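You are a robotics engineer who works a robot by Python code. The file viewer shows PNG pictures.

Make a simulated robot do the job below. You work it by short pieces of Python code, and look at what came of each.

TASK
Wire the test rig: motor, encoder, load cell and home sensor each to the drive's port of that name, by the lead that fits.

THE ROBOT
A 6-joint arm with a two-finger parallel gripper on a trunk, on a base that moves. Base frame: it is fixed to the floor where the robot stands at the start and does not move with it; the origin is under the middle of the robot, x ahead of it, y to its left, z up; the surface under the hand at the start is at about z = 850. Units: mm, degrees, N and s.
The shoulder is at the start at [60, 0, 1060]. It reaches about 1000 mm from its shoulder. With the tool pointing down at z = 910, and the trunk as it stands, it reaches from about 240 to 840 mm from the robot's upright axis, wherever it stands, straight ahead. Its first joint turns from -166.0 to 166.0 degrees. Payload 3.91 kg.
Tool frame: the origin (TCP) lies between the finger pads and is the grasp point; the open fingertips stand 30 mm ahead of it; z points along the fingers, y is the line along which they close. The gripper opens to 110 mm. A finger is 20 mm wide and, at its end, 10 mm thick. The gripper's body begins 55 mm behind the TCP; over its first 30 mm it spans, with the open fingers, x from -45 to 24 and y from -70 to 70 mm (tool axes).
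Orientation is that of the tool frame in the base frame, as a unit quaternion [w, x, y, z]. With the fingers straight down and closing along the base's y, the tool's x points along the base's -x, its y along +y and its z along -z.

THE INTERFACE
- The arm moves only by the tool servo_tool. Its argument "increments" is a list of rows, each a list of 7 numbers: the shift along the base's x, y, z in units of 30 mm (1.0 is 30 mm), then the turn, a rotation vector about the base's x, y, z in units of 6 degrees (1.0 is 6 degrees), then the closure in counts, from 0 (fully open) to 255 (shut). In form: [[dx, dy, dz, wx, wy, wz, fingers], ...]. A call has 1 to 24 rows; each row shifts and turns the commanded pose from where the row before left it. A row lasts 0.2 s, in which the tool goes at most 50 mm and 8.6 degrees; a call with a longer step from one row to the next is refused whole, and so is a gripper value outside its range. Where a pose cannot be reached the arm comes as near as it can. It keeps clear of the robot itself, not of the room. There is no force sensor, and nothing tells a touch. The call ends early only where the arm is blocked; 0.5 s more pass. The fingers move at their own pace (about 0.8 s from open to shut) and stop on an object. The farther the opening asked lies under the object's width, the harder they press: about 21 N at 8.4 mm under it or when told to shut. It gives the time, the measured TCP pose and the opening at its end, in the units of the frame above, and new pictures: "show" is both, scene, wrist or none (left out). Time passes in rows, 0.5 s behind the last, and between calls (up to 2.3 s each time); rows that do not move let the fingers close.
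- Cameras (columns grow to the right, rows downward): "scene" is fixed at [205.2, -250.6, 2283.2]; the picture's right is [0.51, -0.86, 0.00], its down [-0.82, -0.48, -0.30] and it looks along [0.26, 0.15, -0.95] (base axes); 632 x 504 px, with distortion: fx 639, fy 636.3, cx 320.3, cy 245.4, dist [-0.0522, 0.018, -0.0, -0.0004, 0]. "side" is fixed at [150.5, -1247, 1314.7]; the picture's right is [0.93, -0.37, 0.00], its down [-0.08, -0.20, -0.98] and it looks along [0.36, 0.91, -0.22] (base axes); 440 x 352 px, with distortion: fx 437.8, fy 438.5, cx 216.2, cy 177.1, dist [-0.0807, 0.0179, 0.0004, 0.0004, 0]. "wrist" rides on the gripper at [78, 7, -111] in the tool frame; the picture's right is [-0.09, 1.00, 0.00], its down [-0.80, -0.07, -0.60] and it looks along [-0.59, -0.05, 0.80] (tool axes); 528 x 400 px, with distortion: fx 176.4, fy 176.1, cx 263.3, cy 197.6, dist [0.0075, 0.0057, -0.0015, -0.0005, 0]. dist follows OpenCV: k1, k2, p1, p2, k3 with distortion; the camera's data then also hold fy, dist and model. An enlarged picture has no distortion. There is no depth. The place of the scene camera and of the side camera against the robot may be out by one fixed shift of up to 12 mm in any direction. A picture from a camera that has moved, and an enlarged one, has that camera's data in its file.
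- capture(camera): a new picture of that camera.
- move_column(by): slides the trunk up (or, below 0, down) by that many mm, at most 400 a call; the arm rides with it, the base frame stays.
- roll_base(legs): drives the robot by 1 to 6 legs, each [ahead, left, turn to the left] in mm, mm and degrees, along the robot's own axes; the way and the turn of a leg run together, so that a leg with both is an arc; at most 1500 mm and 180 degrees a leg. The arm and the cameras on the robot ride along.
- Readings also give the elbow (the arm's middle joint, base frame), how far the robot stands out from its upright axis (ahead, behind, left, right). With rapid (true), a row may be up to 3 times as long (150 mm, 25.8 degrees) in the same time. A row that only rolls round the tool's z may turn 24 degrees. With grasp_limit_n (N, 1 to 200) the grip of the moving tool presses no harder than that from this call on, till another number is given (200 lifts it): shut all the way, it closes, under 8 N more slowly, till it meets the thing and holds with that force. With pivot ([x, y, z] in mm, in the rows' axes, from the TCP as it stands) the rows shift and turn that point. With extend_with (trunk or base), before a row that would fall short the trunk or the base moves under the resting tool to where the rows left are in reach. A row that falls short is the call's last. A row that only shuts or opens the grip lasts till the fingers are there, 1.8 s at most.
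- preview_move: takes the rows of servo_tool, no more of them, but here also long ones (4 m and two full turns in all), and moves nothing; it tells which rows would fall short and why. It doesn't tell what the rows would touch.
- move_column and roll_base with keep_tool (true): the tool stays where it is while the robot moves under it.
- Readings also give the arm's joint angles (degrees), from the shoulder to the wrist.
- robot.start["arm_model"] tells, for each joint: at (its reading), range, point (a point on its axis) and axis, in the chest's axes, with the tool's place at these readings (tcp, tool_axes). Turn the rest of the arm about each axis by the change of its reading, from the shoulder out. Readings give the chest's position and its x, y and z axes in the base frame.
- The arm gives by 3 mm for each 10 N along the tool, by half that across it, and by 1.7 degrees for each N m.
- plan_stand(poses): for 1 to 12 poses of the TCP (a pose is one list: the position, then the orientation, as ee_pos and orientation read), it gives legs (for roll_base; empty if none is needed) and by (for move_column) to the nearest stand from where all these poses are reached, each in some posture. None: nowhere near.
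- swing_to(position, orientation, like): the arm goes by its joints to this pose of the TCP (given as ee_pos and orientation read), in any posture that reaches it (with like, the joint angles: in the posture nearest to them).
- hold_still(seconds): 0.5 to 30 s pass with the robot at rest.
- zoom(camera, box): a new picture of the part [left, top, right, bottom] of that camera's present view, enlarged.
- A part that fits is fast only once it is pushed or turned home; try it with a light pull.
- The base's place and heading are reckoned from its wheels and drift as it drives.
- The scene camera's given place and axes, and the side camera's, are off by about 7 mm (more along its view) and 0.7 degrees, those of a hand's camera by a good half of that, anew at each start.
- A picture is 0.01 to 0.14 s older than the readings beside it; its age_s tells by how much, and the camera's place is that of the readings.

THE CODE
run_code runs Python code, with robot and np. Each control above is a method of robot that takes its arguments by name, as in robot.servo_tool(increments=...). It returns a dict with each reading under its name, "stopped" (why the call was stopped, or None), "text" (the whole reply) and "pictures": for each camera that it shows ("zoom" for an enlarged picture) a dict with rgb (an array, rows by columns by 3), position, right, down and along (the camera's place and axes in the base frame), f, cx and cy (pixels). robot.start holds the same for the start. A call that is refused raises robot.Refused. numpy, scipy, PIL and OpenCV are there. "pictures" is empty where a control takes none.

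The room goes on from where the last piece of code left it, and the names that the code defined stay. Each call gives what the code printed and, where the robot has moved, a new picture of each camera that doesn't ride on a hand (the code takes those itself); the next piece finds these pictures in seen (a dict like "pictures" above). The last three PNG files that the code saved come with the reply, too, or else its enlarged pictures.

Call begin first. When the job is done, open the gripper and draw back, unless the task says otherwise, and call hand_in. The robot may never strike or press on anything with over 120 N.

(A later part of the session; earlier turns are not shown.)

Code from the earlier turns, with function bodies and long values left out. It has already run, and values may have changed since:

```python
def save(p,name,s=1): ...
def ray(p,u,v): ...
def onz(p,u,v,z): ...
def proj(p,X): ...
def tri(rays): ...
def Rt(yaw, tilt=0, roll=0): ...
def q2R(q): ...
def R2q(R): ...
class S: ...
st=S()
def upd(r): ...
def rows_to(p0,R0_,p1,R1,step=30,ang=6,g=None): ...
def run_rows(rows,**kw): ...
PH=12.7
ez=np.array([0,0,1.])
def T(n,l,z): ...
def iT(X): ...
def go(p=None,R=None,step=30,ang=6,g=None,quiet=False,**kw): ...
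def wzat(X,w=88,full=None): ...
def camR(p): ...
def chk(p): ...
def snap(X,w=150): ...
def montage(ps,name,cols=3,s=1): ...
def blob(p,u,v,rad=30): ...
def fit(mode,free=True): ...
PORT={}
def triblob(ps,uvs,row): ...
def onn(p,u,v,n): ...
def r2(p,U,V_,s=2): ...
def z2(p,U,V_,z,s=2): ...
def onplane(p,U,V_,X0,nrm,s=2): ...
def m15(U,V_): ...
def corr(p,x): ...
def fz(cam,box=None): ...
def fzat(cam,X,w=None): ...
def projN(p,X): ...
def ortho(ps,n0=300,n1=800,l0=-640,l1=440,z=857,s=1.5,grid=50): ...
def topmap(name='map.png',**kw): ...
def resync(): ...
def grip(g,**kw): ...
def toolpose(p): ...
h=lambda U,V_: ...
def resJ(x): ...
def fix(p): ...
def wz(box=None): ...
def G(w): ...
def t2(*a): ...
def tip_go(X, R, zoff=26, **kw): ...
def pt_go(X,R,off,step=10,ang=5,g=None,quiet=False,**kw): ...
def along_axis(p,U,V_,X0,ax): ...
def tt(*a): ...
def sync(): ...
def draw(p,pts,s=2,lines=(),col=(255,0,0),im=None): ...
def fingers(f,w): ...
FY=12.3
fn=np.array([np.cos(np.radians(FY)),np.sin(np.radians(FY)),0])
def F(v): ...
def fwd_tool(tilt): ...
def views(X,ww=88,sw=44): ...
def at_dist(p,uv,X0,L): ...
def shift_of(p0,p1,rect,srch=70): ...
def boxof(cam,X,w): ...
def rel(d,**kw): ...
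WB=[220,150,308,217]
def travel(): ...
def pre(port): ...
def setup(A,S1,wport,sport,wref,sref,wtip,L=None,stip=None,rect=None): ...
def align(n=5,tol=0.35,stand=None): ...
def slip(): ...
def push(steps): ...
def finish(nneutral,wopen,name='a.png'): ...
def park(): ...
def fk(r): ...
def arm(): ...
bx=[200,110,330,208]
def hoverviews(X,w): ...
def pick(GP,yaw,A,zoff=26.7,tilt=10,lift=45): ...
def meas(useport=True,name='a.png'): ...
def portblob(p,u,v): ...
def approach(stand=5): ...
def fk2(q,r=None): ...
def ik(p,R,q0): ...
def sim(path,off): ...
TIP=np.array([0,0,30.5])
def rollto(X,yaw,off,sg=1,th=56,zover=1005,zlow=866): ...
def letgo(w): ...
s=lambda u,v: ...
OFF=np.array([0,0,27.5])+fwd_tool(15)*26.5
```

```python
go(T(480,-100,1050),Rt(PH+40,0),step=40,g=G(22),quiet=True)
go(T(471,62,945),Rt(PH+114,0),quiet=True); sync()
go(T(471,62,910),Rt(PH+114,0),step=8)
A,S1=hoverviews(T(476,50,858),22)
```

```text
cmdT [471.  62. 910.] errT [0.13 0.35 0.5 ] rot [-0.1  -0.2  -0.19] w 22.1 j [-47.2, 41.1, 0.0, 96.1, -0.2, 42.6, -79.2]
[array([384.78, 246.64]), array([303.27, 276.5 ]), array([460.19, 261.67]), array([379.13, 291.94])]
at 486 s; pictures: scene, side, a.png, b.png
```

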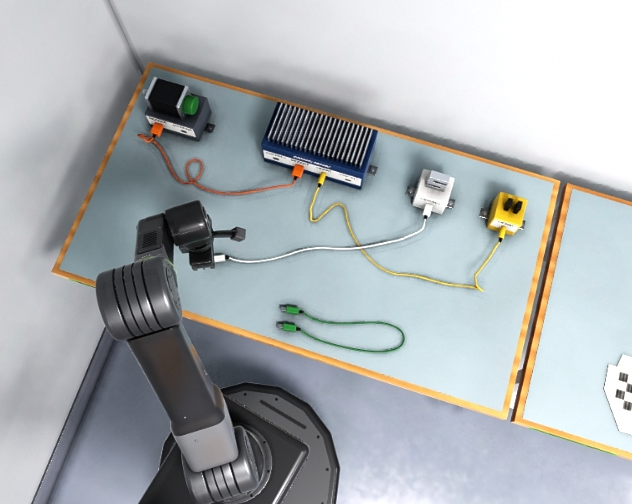

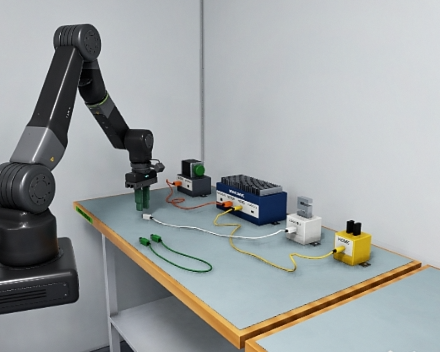

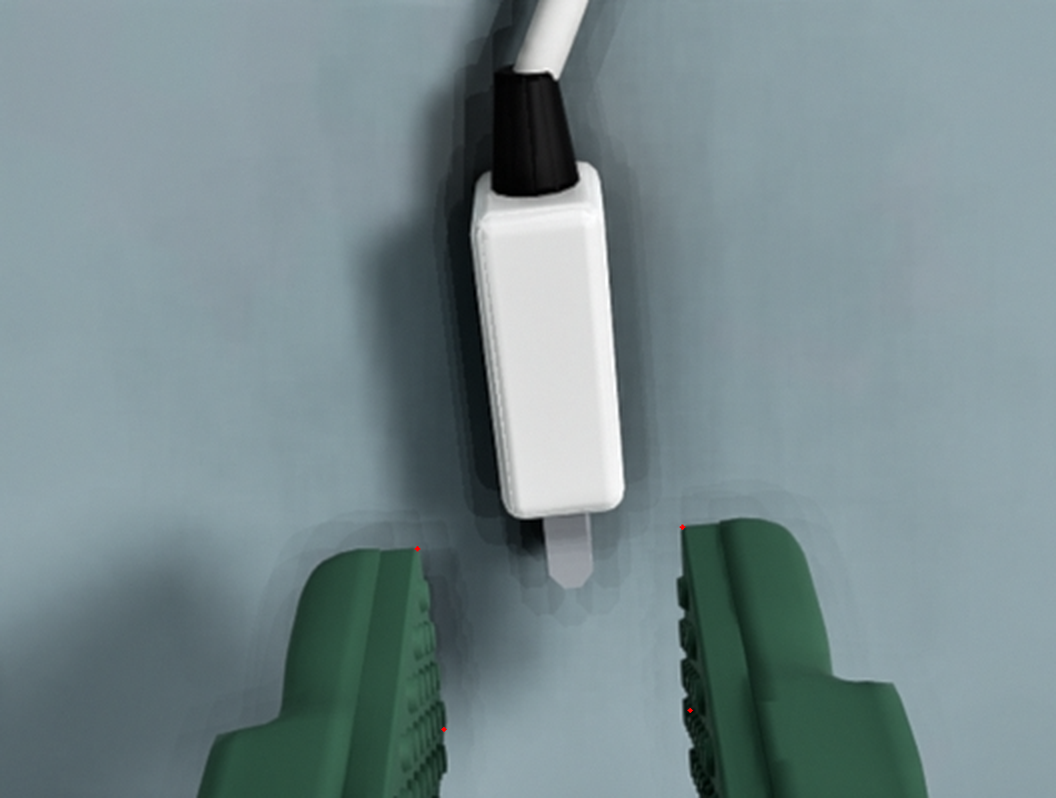

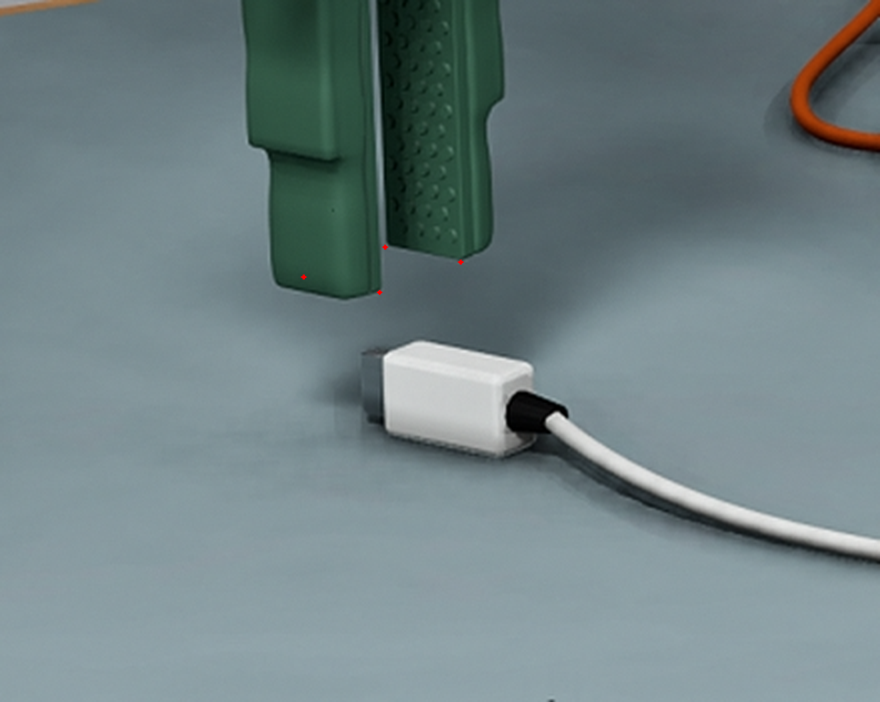

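```python
sh=np.array([0,2.5])
be=t2((A,(527,72)),(S1,s(557,417))); f2=t2((A,(536,212)),(S1,s(515,371)))
zt=(be[2]+8+f2[2])/2+0.2; print(zt)
f1=z2(A,565,514,zt); f2=z2(A,536,212,zt); print(np.linalg.norm(f1-f2))
axh=f1-f2; axh/=np.linalg.norm(axh); yaw=np.degrees(np.arctan2(axh[1],axh[0])); print(yaw-PH)
GP=f1+axh*11.3; GP[2]=zt-8
ims=pick(GP,yaw,A,zoff=30.5,tilt=0,lift=30); ims.append(fzat('side',GP+[0,0,30],50)); montage(ims,'c.png',4,0.8)
X=T(555,-30,0)
sim([(T(540,0,940),Rt(PH+5,0)),(X+ez*950,Rt(PH+5,0,56)),(X+ez*1005,Rt(PH+5,0,100)),(X+ez*860,Rt(PH+5,0,56))],TIP)
```

```text
[486.3   21.28 858.05] [0.27, 0.27]
[482.25  30.47 865.62] [0.13, 0.13]
866.0320825726269
29.161471955722952
114.28931259014914
cmdT [465.54  67.3  888.53] errT [ 2.61 -0.9   0.37] rot [-0.2  -0.15  0.03] w 22.1 j [-48.0, 43.7, 0.0, 96.5, -0.3, 39.6, -78.8]
w 3.9
q [-36.  39.   0.  86.   0.  55.  19.] maxstep 5.0 min|j6| 44.0 e 0.0 wrist [ 540.    0. 1176.] fore [ 514.   60. 1176.]
q [ -7.  49.   0.  77.  57.  78. -36.] maxstep 6.0 min|j6| 54.0 e 0.0 wrist [ 572. -224. 1082.] fore [ 607. -192. 1125.]
q [ -0.  63.   0.  73.  85. 109. -45.] maxstep 4.0 min|j6| 78.0 e 0.0 wrist [ 575. -261.  964.] fore [ 621. -265. 1010.]
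q [ -7.  59.   0.  77.  59.  73. -44.] maxstep 5.0 min|j6| 73.0 e 0.0 wrist [ 572. -224.  992.] fore [ 615. -194. 1031.]
at 490 s; pictures: scene, side, c.png
```

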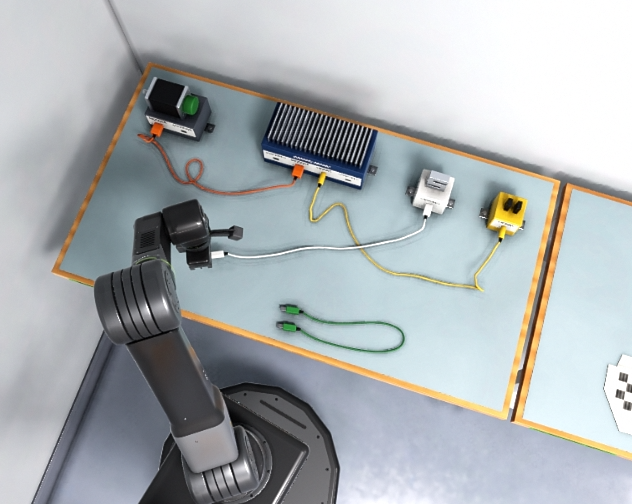

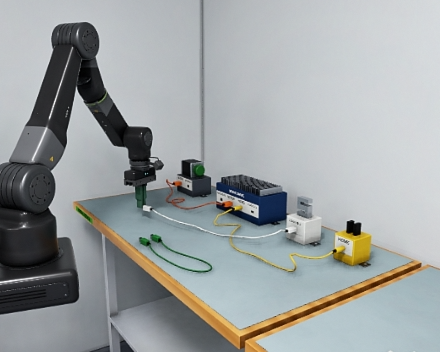

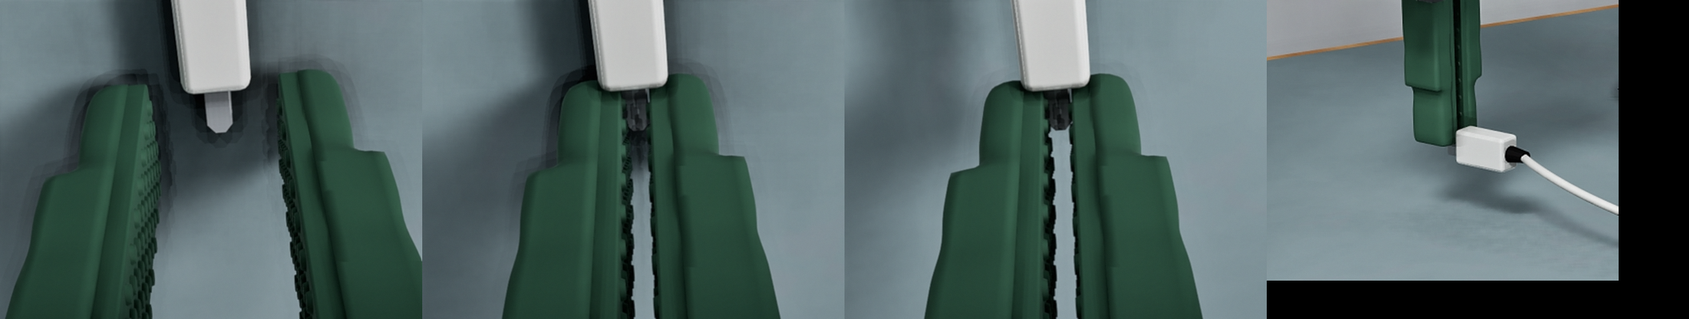

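```python
pt_go(T(545,-20,945),Rt(PH-3,0),TIP,step=10,ang=5,quiet=True)
A=rollto(X,PH-3,TIP,zlow=864)
montage([wz([180,60,380,211]),fzat('scene',X+ez*865,120)],'a.png',2,1.2)
```

```text
cmdT [553.68 -55.25 881.06] errT [ 0.29 -1.53 -0.76] rot [ 0.15  0.13 -0.15] w 3.9 j [-6.1, 56.6, 0.0, 81.6, 63.7, 67.5, -44.0]
centre [554.57 -31.41 864.65]
at 509 s; pictures: scene, side, a.png
```

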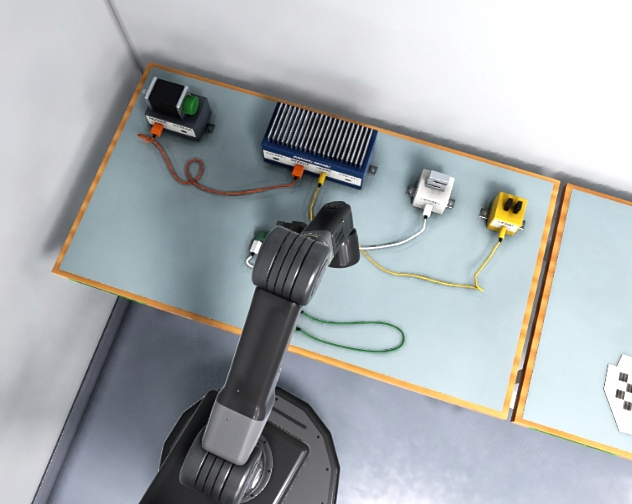

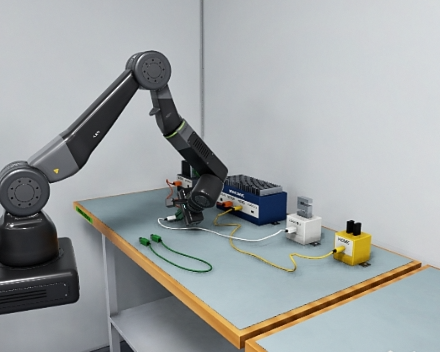

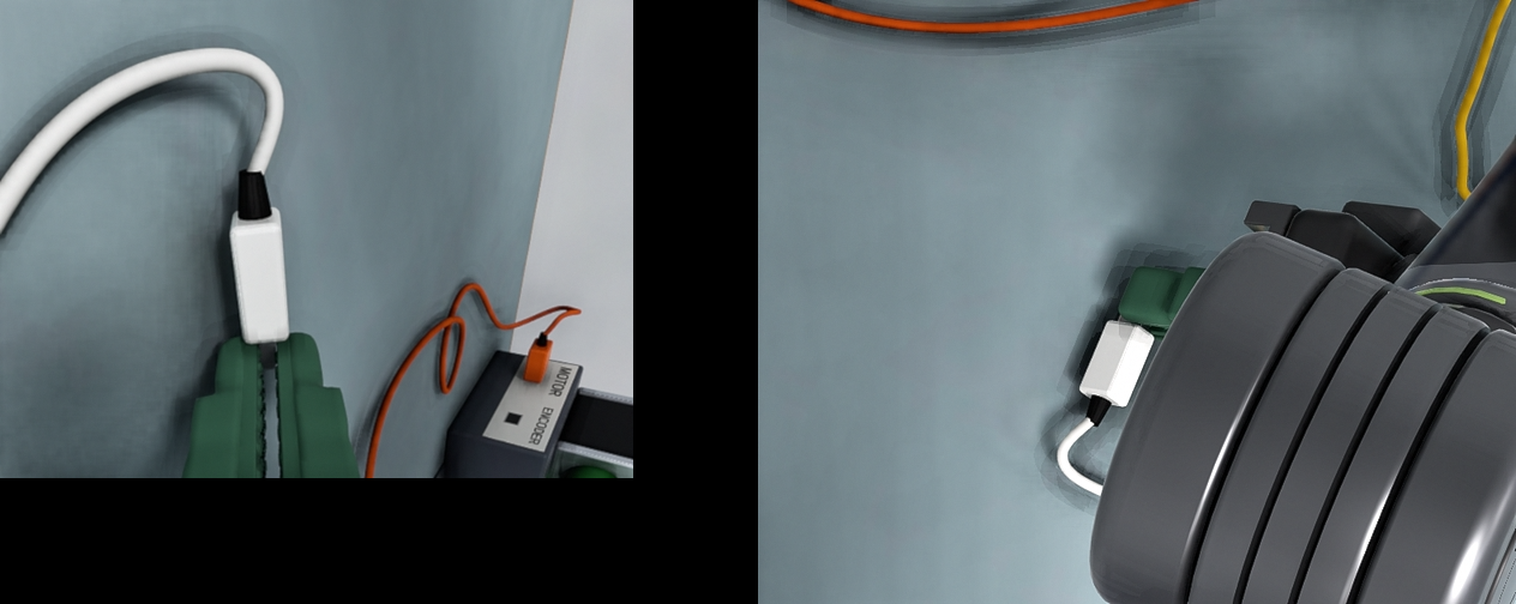

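```python
go(st.cp+[0,0,-4.3],step=1.5)
ims=letgo(8); montage(ims,'c.png',2)
pt_go(T(528,-32,915),Rt(PH-3,15),TIP,step=10,ang=5,g=G(30),quiet=True); f=sync()
tip_go(T(528,-32,880),Rt(PH-3,15),zoff=27.5,step=8)
A,S1=hoverviews(T(528,-32,856),30)
```

```text
cmdT [553.68 -55.25 876.76] errT [ 0.47 -1.67  0.34] rot [ 0.26  0.04 -0.21] w 3.9 j [-6.1, 57.2, 0.0, 81.5, 64.0, 67.4, -44.5]
7.7
cmdT [520.89 -31.63 906.56] errT [-1.2  -2.15  0.44] rot [0.1  0.13 0.03] w 29.6 j [-36.2, 40.0, 0.0, 105.3, -17.5, 22.1, 41.9]
[array([529.92, 282.73]), array([456.52, 239.53]), array([440.02, 323.74]), array([367.83, 279.55])]
at 519 s; pictures: scene, side, c.png, a.png, b.png
```

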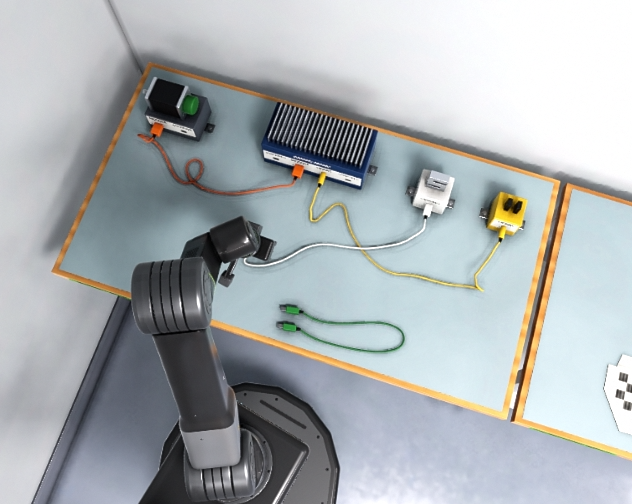

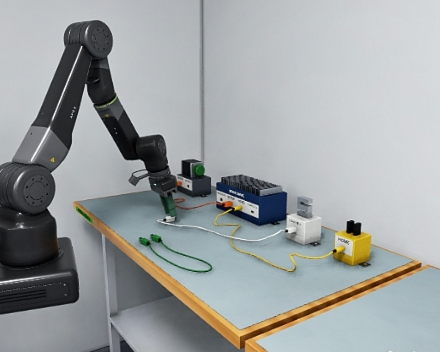

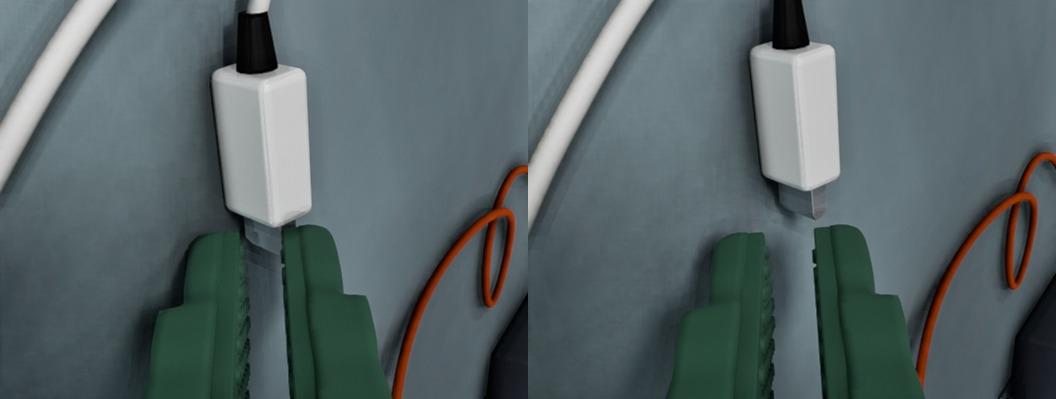

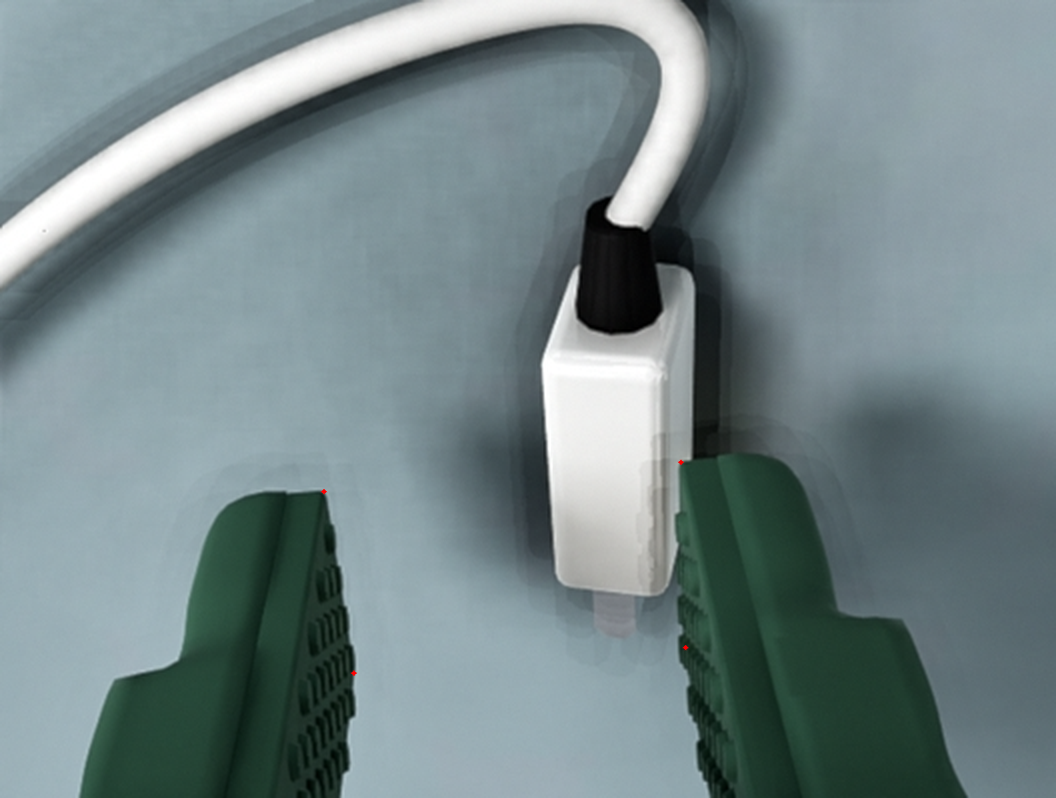

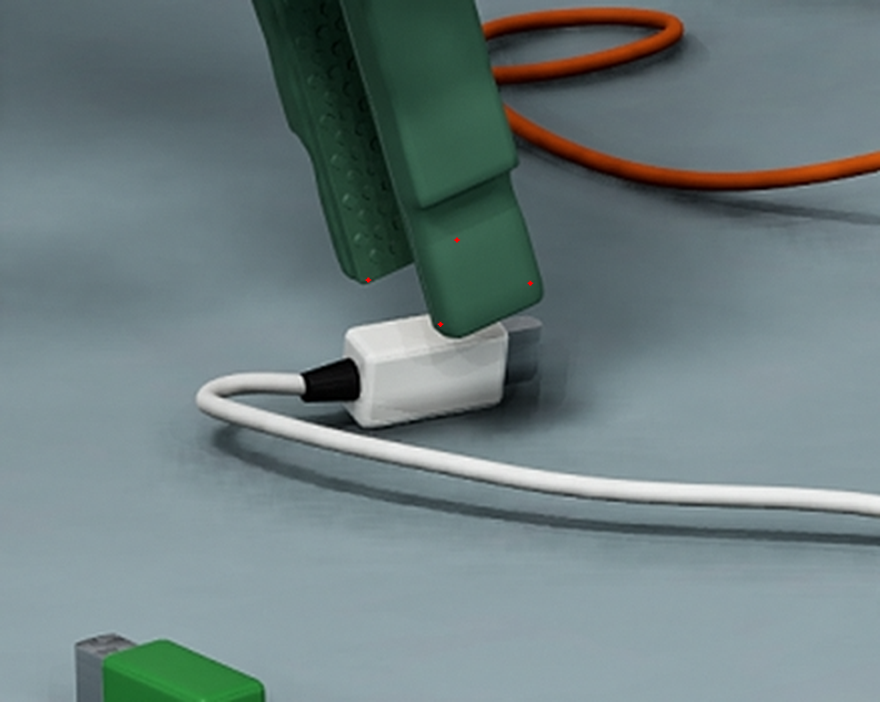

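```python
a0=wzat(T(528,-32,856),110); robot.hold_still(seconds=15); a1=wzat(T(528,-32,856),110)
montage([a0,a1],'a.png',2)
print(shift_of(a0,a1,(530,330,700,420),20))
X=T(530,-50,0)
for yw in (45,55):
    sim([(X+ez*940,Rt(PH+yw,0)),(X+ez*950,Rt(PH+yw,0,-56)),(X+ez*1040,Rt(PH+yw,0,-110)),(X+ez*950,Rt(PH+yw,0,-56)),(X+ez*860,Rt(PH+yw,0,-56))],TIP); print()
for yw in (-30,-45):
    sim([(X+ez*940,Rt(PH+yw,0)),(X+ez*950,Rt(PH+yw,0,56)),(X+ez*1090,Rt(PH+yw,0,125)),(X+ez*950,Rt(PH+yw,0,56)),(X+ez*860,Rt(PH+yw,0,56))],TIP); print()
```

```text
(array([ 0.68, -1.22]), 0.992910623550415)
q [-31.  37.   0.  90.   0.  53. -26.] maxstep 10.0 min|j6| 22.0 e 0.0 wrist [ 530.  -50. 1176.] fore [ 509.   12. 1176.]
q [-48.  42.   0. 115. -84.  55.  63.] maxstep 10.0 min|j6| 39.0 e 0.0 wrist [ 392.   88. 1082.] fore [ 339.   59. 1057.]
q [ -49.   60.    0.  114. -101.  109.   84.] maxstep 5.0 min|j6| 55.0 e 0.0 wrist [374. 106. 959.] fore [330.  59. 953.]
q [-48.  42.   0. 115. -84.  55.  63.] maxstep 5.0 min|j6| 55.0 e 0.0 wrist [ 392.   88. 1082.] fore [ 339.   59. 1057.]
q [-46.  55.   0. 114. -94.  55.  78.] maxstep 5.0 min|j6| 55.0 e 0.0 wrist [392.  88. 992.] fore [342.  49. 980.]

q [-31.  37.   0.  90.   0.  53. -37.] maxstep 10.0 min|j6| 22.0 e 0.3 wrist [ 530.  -50. 1176.] fore [ 509.   11. 1176.]
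q [ -44.   40.    0.  121. -100.   50.   67.] maxstep 13.0 min|j6| 33.0 e 0.0 wrist [ 370.   62. 1082.] fore [ 324.   21. 1061.]
q [ -46.   59.    0.  120. -112.  110.   89.] maxstep 6.0 min|j6| 50.0 e 0.0 wrist [349.  77. 959.] fore [312.  23. 958.]
q [ -44.   40.    0.  121. -100.   50.   67.] maxstep 6.0 min|j6| 50.0 e 0.0 wrist [ 370.   62. 1082.] fore [ 324.   21. 1061.]
q [ -42.   54.    0.  119. -112.   53.   83.] maxstep 6.0 min|j6| 50.0 e 0.0 wrist [370.  62. 992.] fore [329.  12. 985.]

q [-31.  37.   0.  90.   0.  53.  49.] maxstep 6.0 min|j6| 22.0 e 0.0 wrist [ 530.  -50. 1176.] fore [ 509.   12. 1176.]
q [ -3.  38.   0. 100.  78.  53. -38.] maxstep 10.0 min|j6| 40.0 e 0.0 wrist [ 432. -219. 1082.] fore [ 481. -214. 1124.]
q [  3.  58.   0.  99. 117. 117. -64.] maxstep 5.0 min|j6| 53.0 e 0.0 wrist [ 433. -217.  955.] fore [ 476. -260.  978.]
q [ -3.  38.   0. 100.  78.  53. -38.] maxstep 5.0 min|j6| 53.0 e 0.0 wrist [ 432. -219. 1082.] fore [ 481. -214. 1124.]
q [ -1.  52.   0.  99.  87.  52. -54.] maxstep 6.0 min|j6| 52.0 e 0.0 wrist [ 432. -219.  992.] fore [ 489. -227. 1023.]

q [-31.  37.   0.  90.   0.  53.  64.] maxstep 4.0 min|j6| 22.0 e 0.0 wrist [ 530.  -50. 1176.] fore [ 509.   12. 1176.]
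q [ -4.  35.   0. 107.  94.  42. -43.] maxstep 14.0 min|j6| 29.0 e 0.1 wrist [ 392. -188. 1082.] fore [ 442. -200. 1121.]
q [  2.  58.   0. 107. 128. 116. -75.] maxstep 7.0 min|j6| 42.0 e 0.0 wrist [ 394. -186.  955.] fore [ 431. -238.  969.]
q [ -4.  35.   0. 107.  94.  42. -43.] maxstep 7.0 min|j6| 42.0 e 0.0 wrist [ 392. -188. 1082.] fore [ 442. -200. 1121.]
q [ -1.  51.   0. 107. 107.  46. -64.] maxstep 8.0 min|j6| 42.0 e 0.0 wrist [ 392. -188.  992.] fore [ 445. -218. 1016.]
at 534 s; pictures: scene, side, a.png
```

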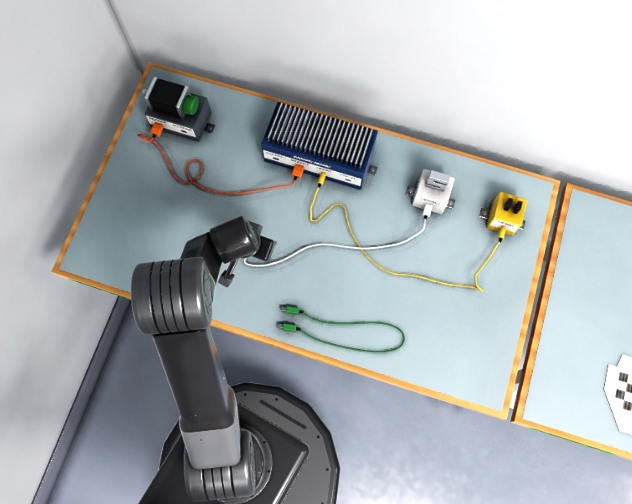

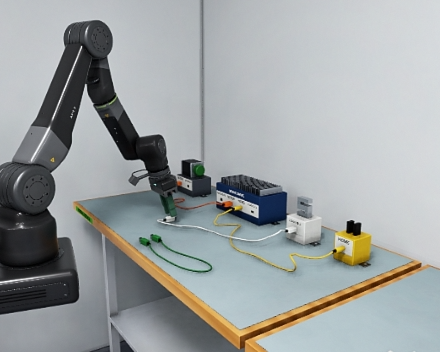

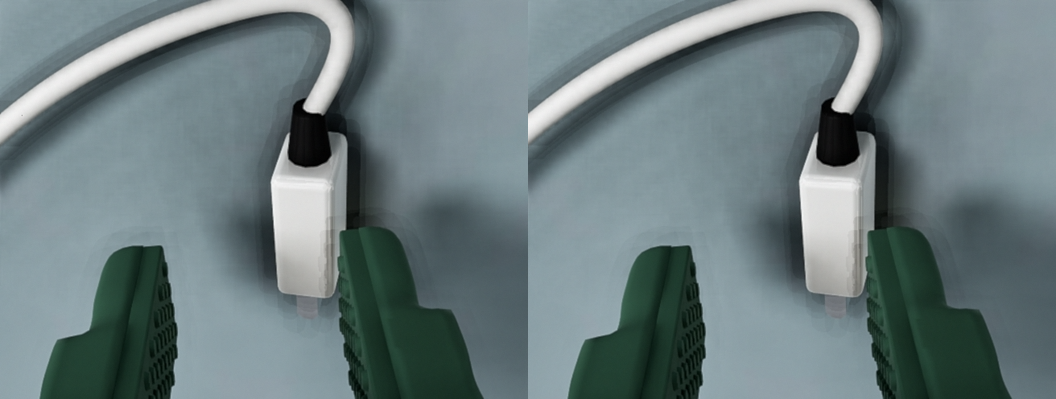

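```python
A=a1; A=wzat(T(528,-32,856),110)
sh=np.array([2,-3])
bb=t2((A,(619,304)),(S1,s(350,379))); be=t2((A,(618,214)),(S1,s(303,388))); bt=t2((A,(615,636)),(S1,s(542,323)))
ax=bt-bb; ax[2]=0; print(np.linalg.norm(ax)); ax/=np.linalg.norm(ax); yaw=np.degrees(np.arctan2(ax[1],ax[0]))+2; print(yaw-PH)
ax=np.array([np.cos(np.radians(yaw)),np.sin(np.radians(yaw)),0])
GP=bb+ax*41.5; GP[2]=bb[2]-0.6
st.cp=A['P'].copy(); st.cR=A['Rt'].copy()
tip_go(GP+[0,0,22],Rt(yaw,0),zoff=30.5,step=6,g=G(20),quiet=True)
A=wz(WB)
ims=pick(GP,yaw,A,zoff=30.5,tilt=0,lift=30); ims.append(fzat('side',GP+[0,0,30],50)); montage(ims,'c.png',4,0.8)
```

```text
[515.09 -21.63 859.64] [0.46, 0.46]
[505.59 -20.93 859.47] [0.61, 0.61]
[554.48 -25.59 864.73] [0.29, 0.29]
39.58694662623452
-3.751221622957363
cmdT [556.51 -24.34 889.54] errT [ 0.45  1.74 -1.04] rot [-0.11 -0.01 -0.12] w 20.0 j [-33.4, 47.9, 0.0, 87.1, -0.1, 45.0, 24.5]
w 3.4
at 540 s; pictures: scene, side, c.png
```

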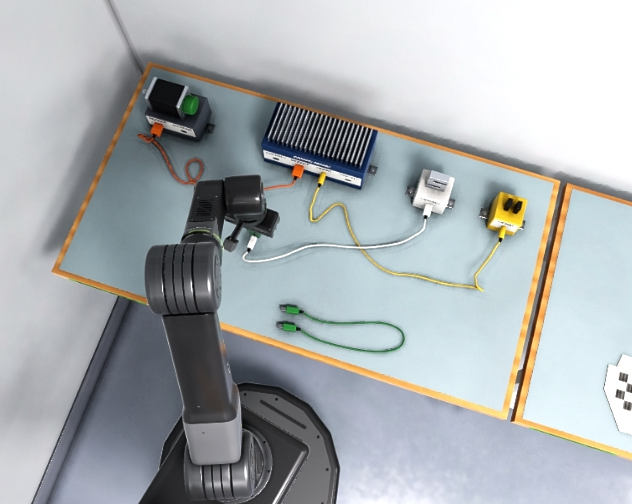

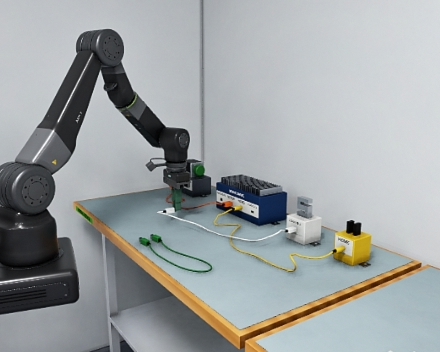

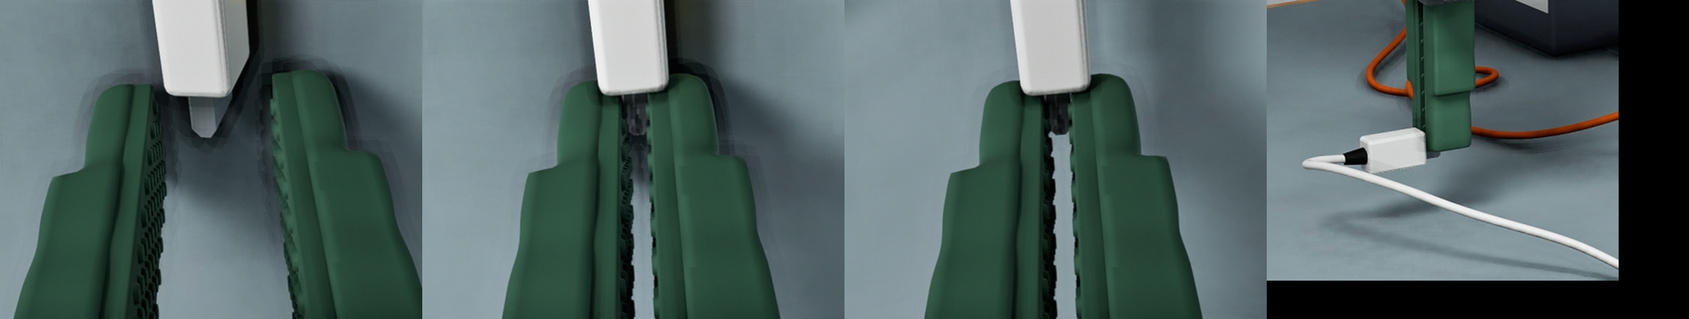

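```python
X=T(545,-15,0)
pt_go(X+ez*940,Rt(PH+45,0),TIP,step=10,ang=5,quiet=True)
A=rollto(X,PH+45,TIP,sg=-1,zover=1010,zlow=864); arm()
montage([wz([180,60,380,211]),fzat('side',X+ez*865,60)],'a.png',2,1.4)
```

```text
cmdT [527.12   2.88 881.06] errT [-0.35 -0.22  1.54] rot [ 0.17 -0.2  -0.14] w 3.4 j [-50.4, 55.8, 0.0, 109.3, -87.3, 55.5, 72.4]
centre [543.89 -15.08 864.86]
  wrist [405.99 122.79 996.77] forearm end [354.43  86.87 980.15] elbow [ 319.47   60.36 1340.91]
at 555 s; pictures: scene, side, a.png
```

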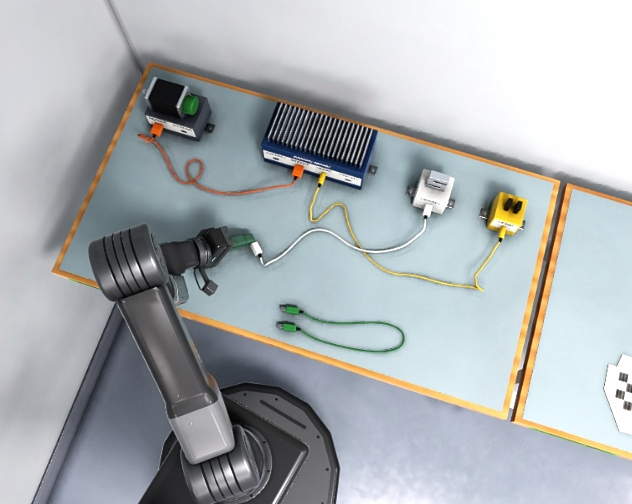

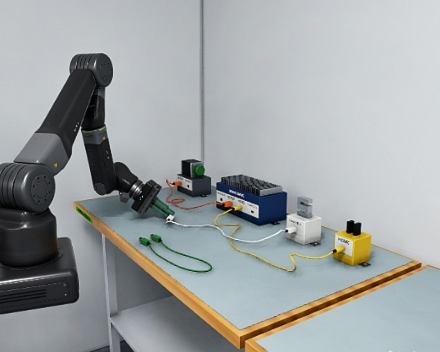

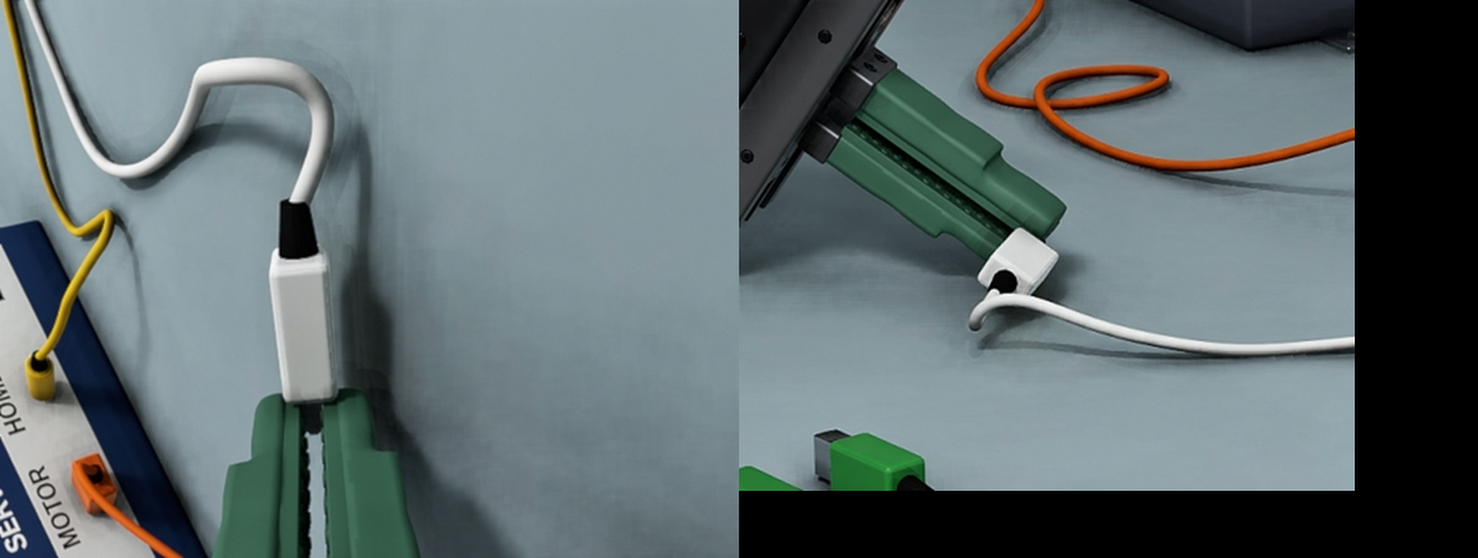

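```python
go(st.cp+[0,0,-4.8],step=1.5)
ims=[fzat('side',X+ez*860,44)]
st.g=G(7); go(st.cp+[0,0,0.8],quiet=True); print(upd(robot.hold_still(seconds=0.5))['grip_width'])
ims.append(fzat('side',X+ez*860,44)); ims.append(wz(bx))
montage(ims,'a.png',3,1.1)
```

```text
cmdT [527.12   2.88 876.26] errT [-1.38  0.21  2.84] rot [ 0.1  -0.18  0.  ] w 3.4 j [-50.5, 56.4, 0.0, 109.3, -87.7, 55.5, 73.0]
6.9
at 557 s; pictures: scene, side, a.png
```

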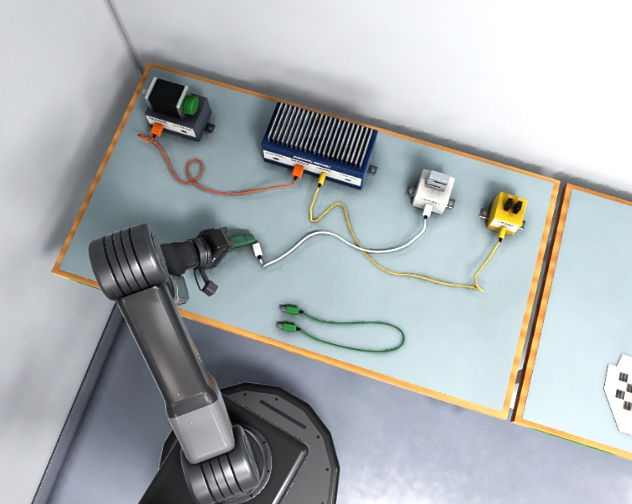

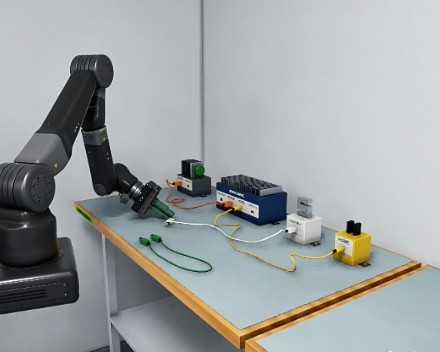

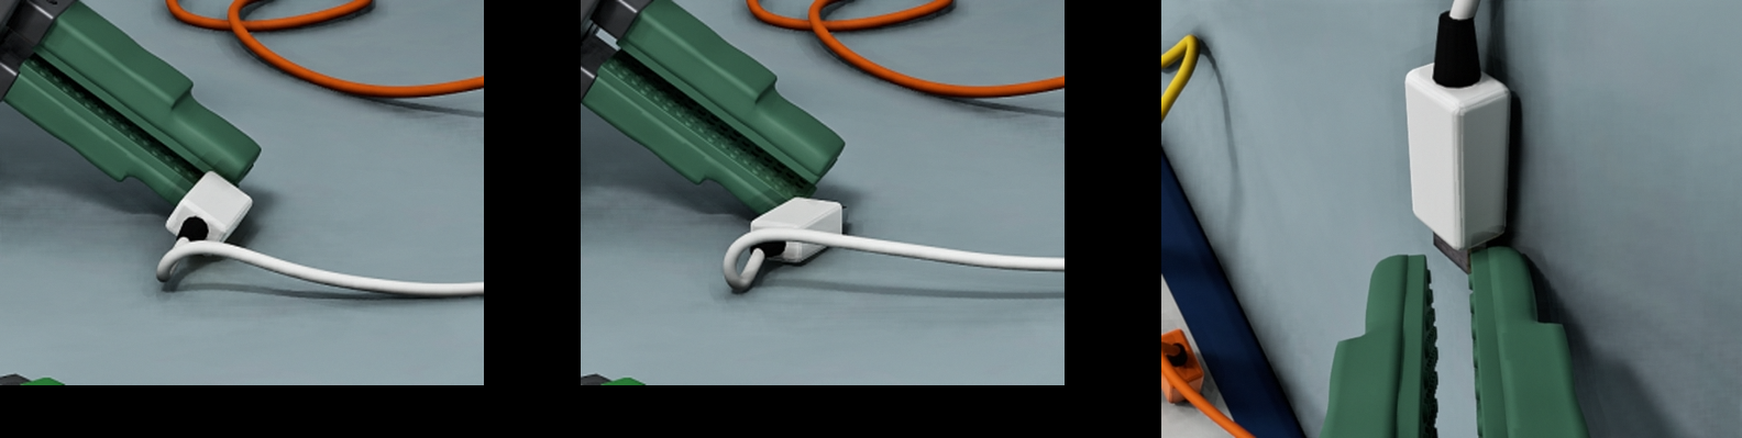

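```python
go(st.cp-st.cR[:,2]*20,step=3,quiet=True); go(st.cp+[0,0,45],step=10,quiet=True)
pt_go(T(525,-38,920),Rt(PH+35,0),TIP,step=10,ang=4,g=G(30),quiet=True)
pt_go(T(525,-38,910),Rt(PH+35,15),TIP,step=10,ang=4,quiet=True); f=sync()
tip_go(T(524,-37,882),Rt(PH+35,15),zoff=27.5,step=8)
A,S1=hoverviews(T(526,-36,856),30)
```

```text
cmdT [518.17 -41.08 908.56] errT [-1.38  0.37  1.44] rot [-0.04 -0.09 -0.12] w 30.2 j [-31.2, 38.9, 0.0, 101.4, 9.7, 25.5, -24.8]
[array([524.29, 251.32]), array([373.6 , 233.19]), array([480.8, 305. ]), array([328.77, 286.26])]
at 566 s; pictures: scene, side, a.png, b.png
```

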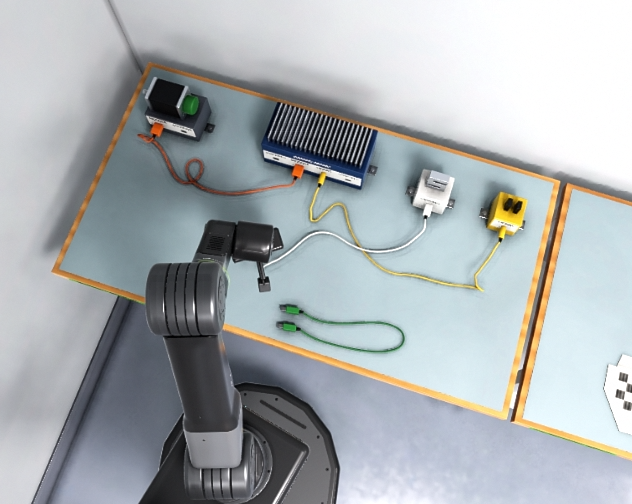

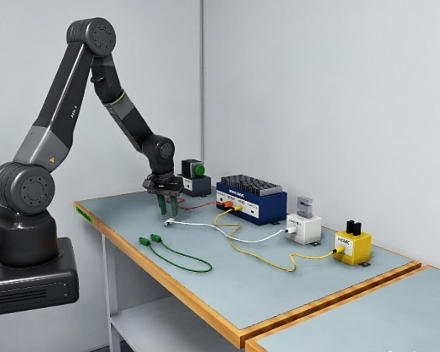

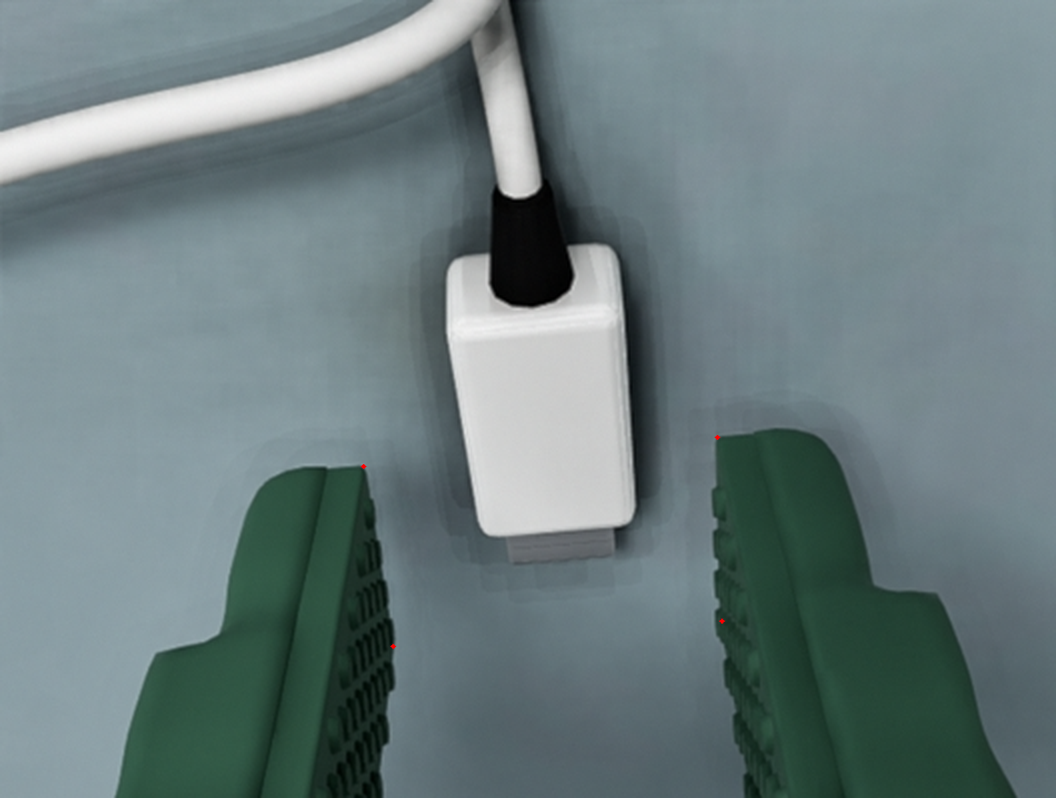

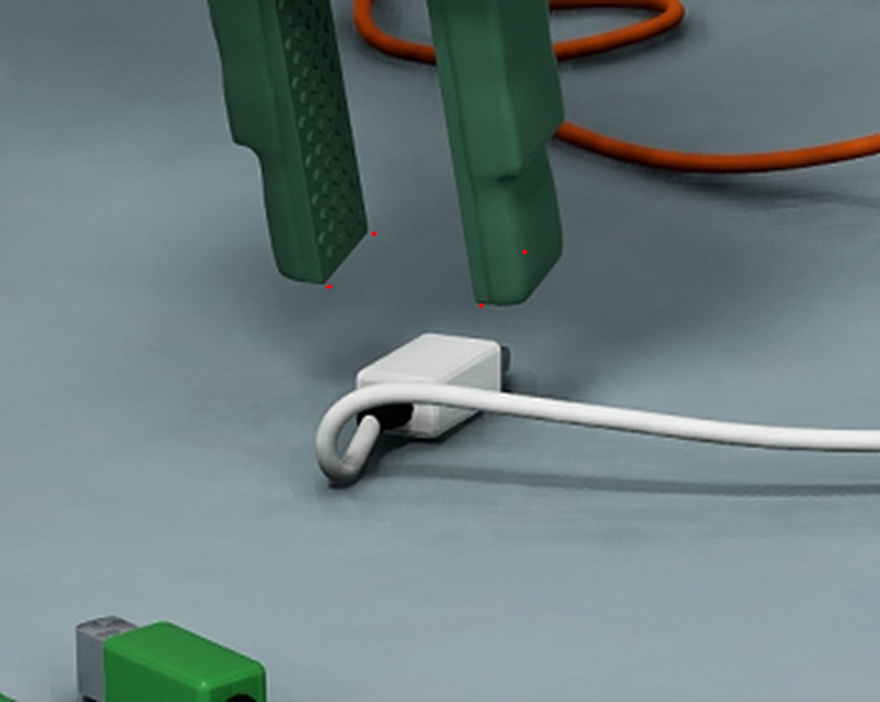

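```python
sh=np.array([5,3])
f1=t2((A,(557,531)),(S1,s(462,338))); f2=t2((A,(535,324)),(S1,s(397,381))); bb=t2((A,(531,278)),(S1,s(396,409)))
tp_=at_dist(A,(561,553),bb,39); print(iT(tp_))
ax=f1-f2; print(np.linalg.norm(ax),np.degrees(np.arcsin(ax[2]/np.linalg.norm(ax))))
ax=tp_-bb; L=np.linalg.norm(ax); ax/=L; yaw=np.degrees(np.arctan2(ax[1],ax[0])); pitch=np.degrees(np.arcsin(ax[2])); print(L,yaw-PH,pitch)
```

```text
[537.45 -25.3  859.77] [0.08, 0.08]
[514.96 -41.11 859.69] [0.13, 0.13]
[513.95 -42.09 854.55] [0.02, 0.02]
[545.76 -19.57 853.15]
27.4881496753828 0.1654836112248664
38.999999999999915 35.2988348700068 -2.0553393823269235
at 566 s; pictures: none, as the robot has not moved
```

```python
ax[2]=0; GP=bb+ax*13; GP[2]=854.6
ims=pick(GP,yaw,A,zoff=27.5,tilt=15,lift=70); montage(ims,'c.png',3)
pt_go(PORT['dL']-fn*80+ez*35,Rt(FY,15),OFF,step=10,quiet=True)
pt_go(PORT['dL']-fn*35,Rt(FY,15),OFF,step=8,quiet=True); sync()
pt_go(PORT['dL']-fn*15,Rt(FY,15),OFF,step=6)
A,S1=pre(PORT['dL'])
```

```text
cmdT [518.75 -38.7  881.16] errT [-0.53 -0.7   0.44] rot [-0.04 -0.09 -0.42] w 30.2 j [-31.2, 42.6, 0.0, 101.2, 11.2, 22.0, -26.4]
w 16.2
cmdT [ 697.18 -188.94  916.08] errT [ 2.08 -0.52  0.62] rot [ 0.23 -0.24  0.24] w 16.2 j [-14.3, 52.6, 0.0, 71.5, -0.4, 40.4, 2.1]
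at 579 s; pictures: scene, side, c.png, a.png, b.png
```

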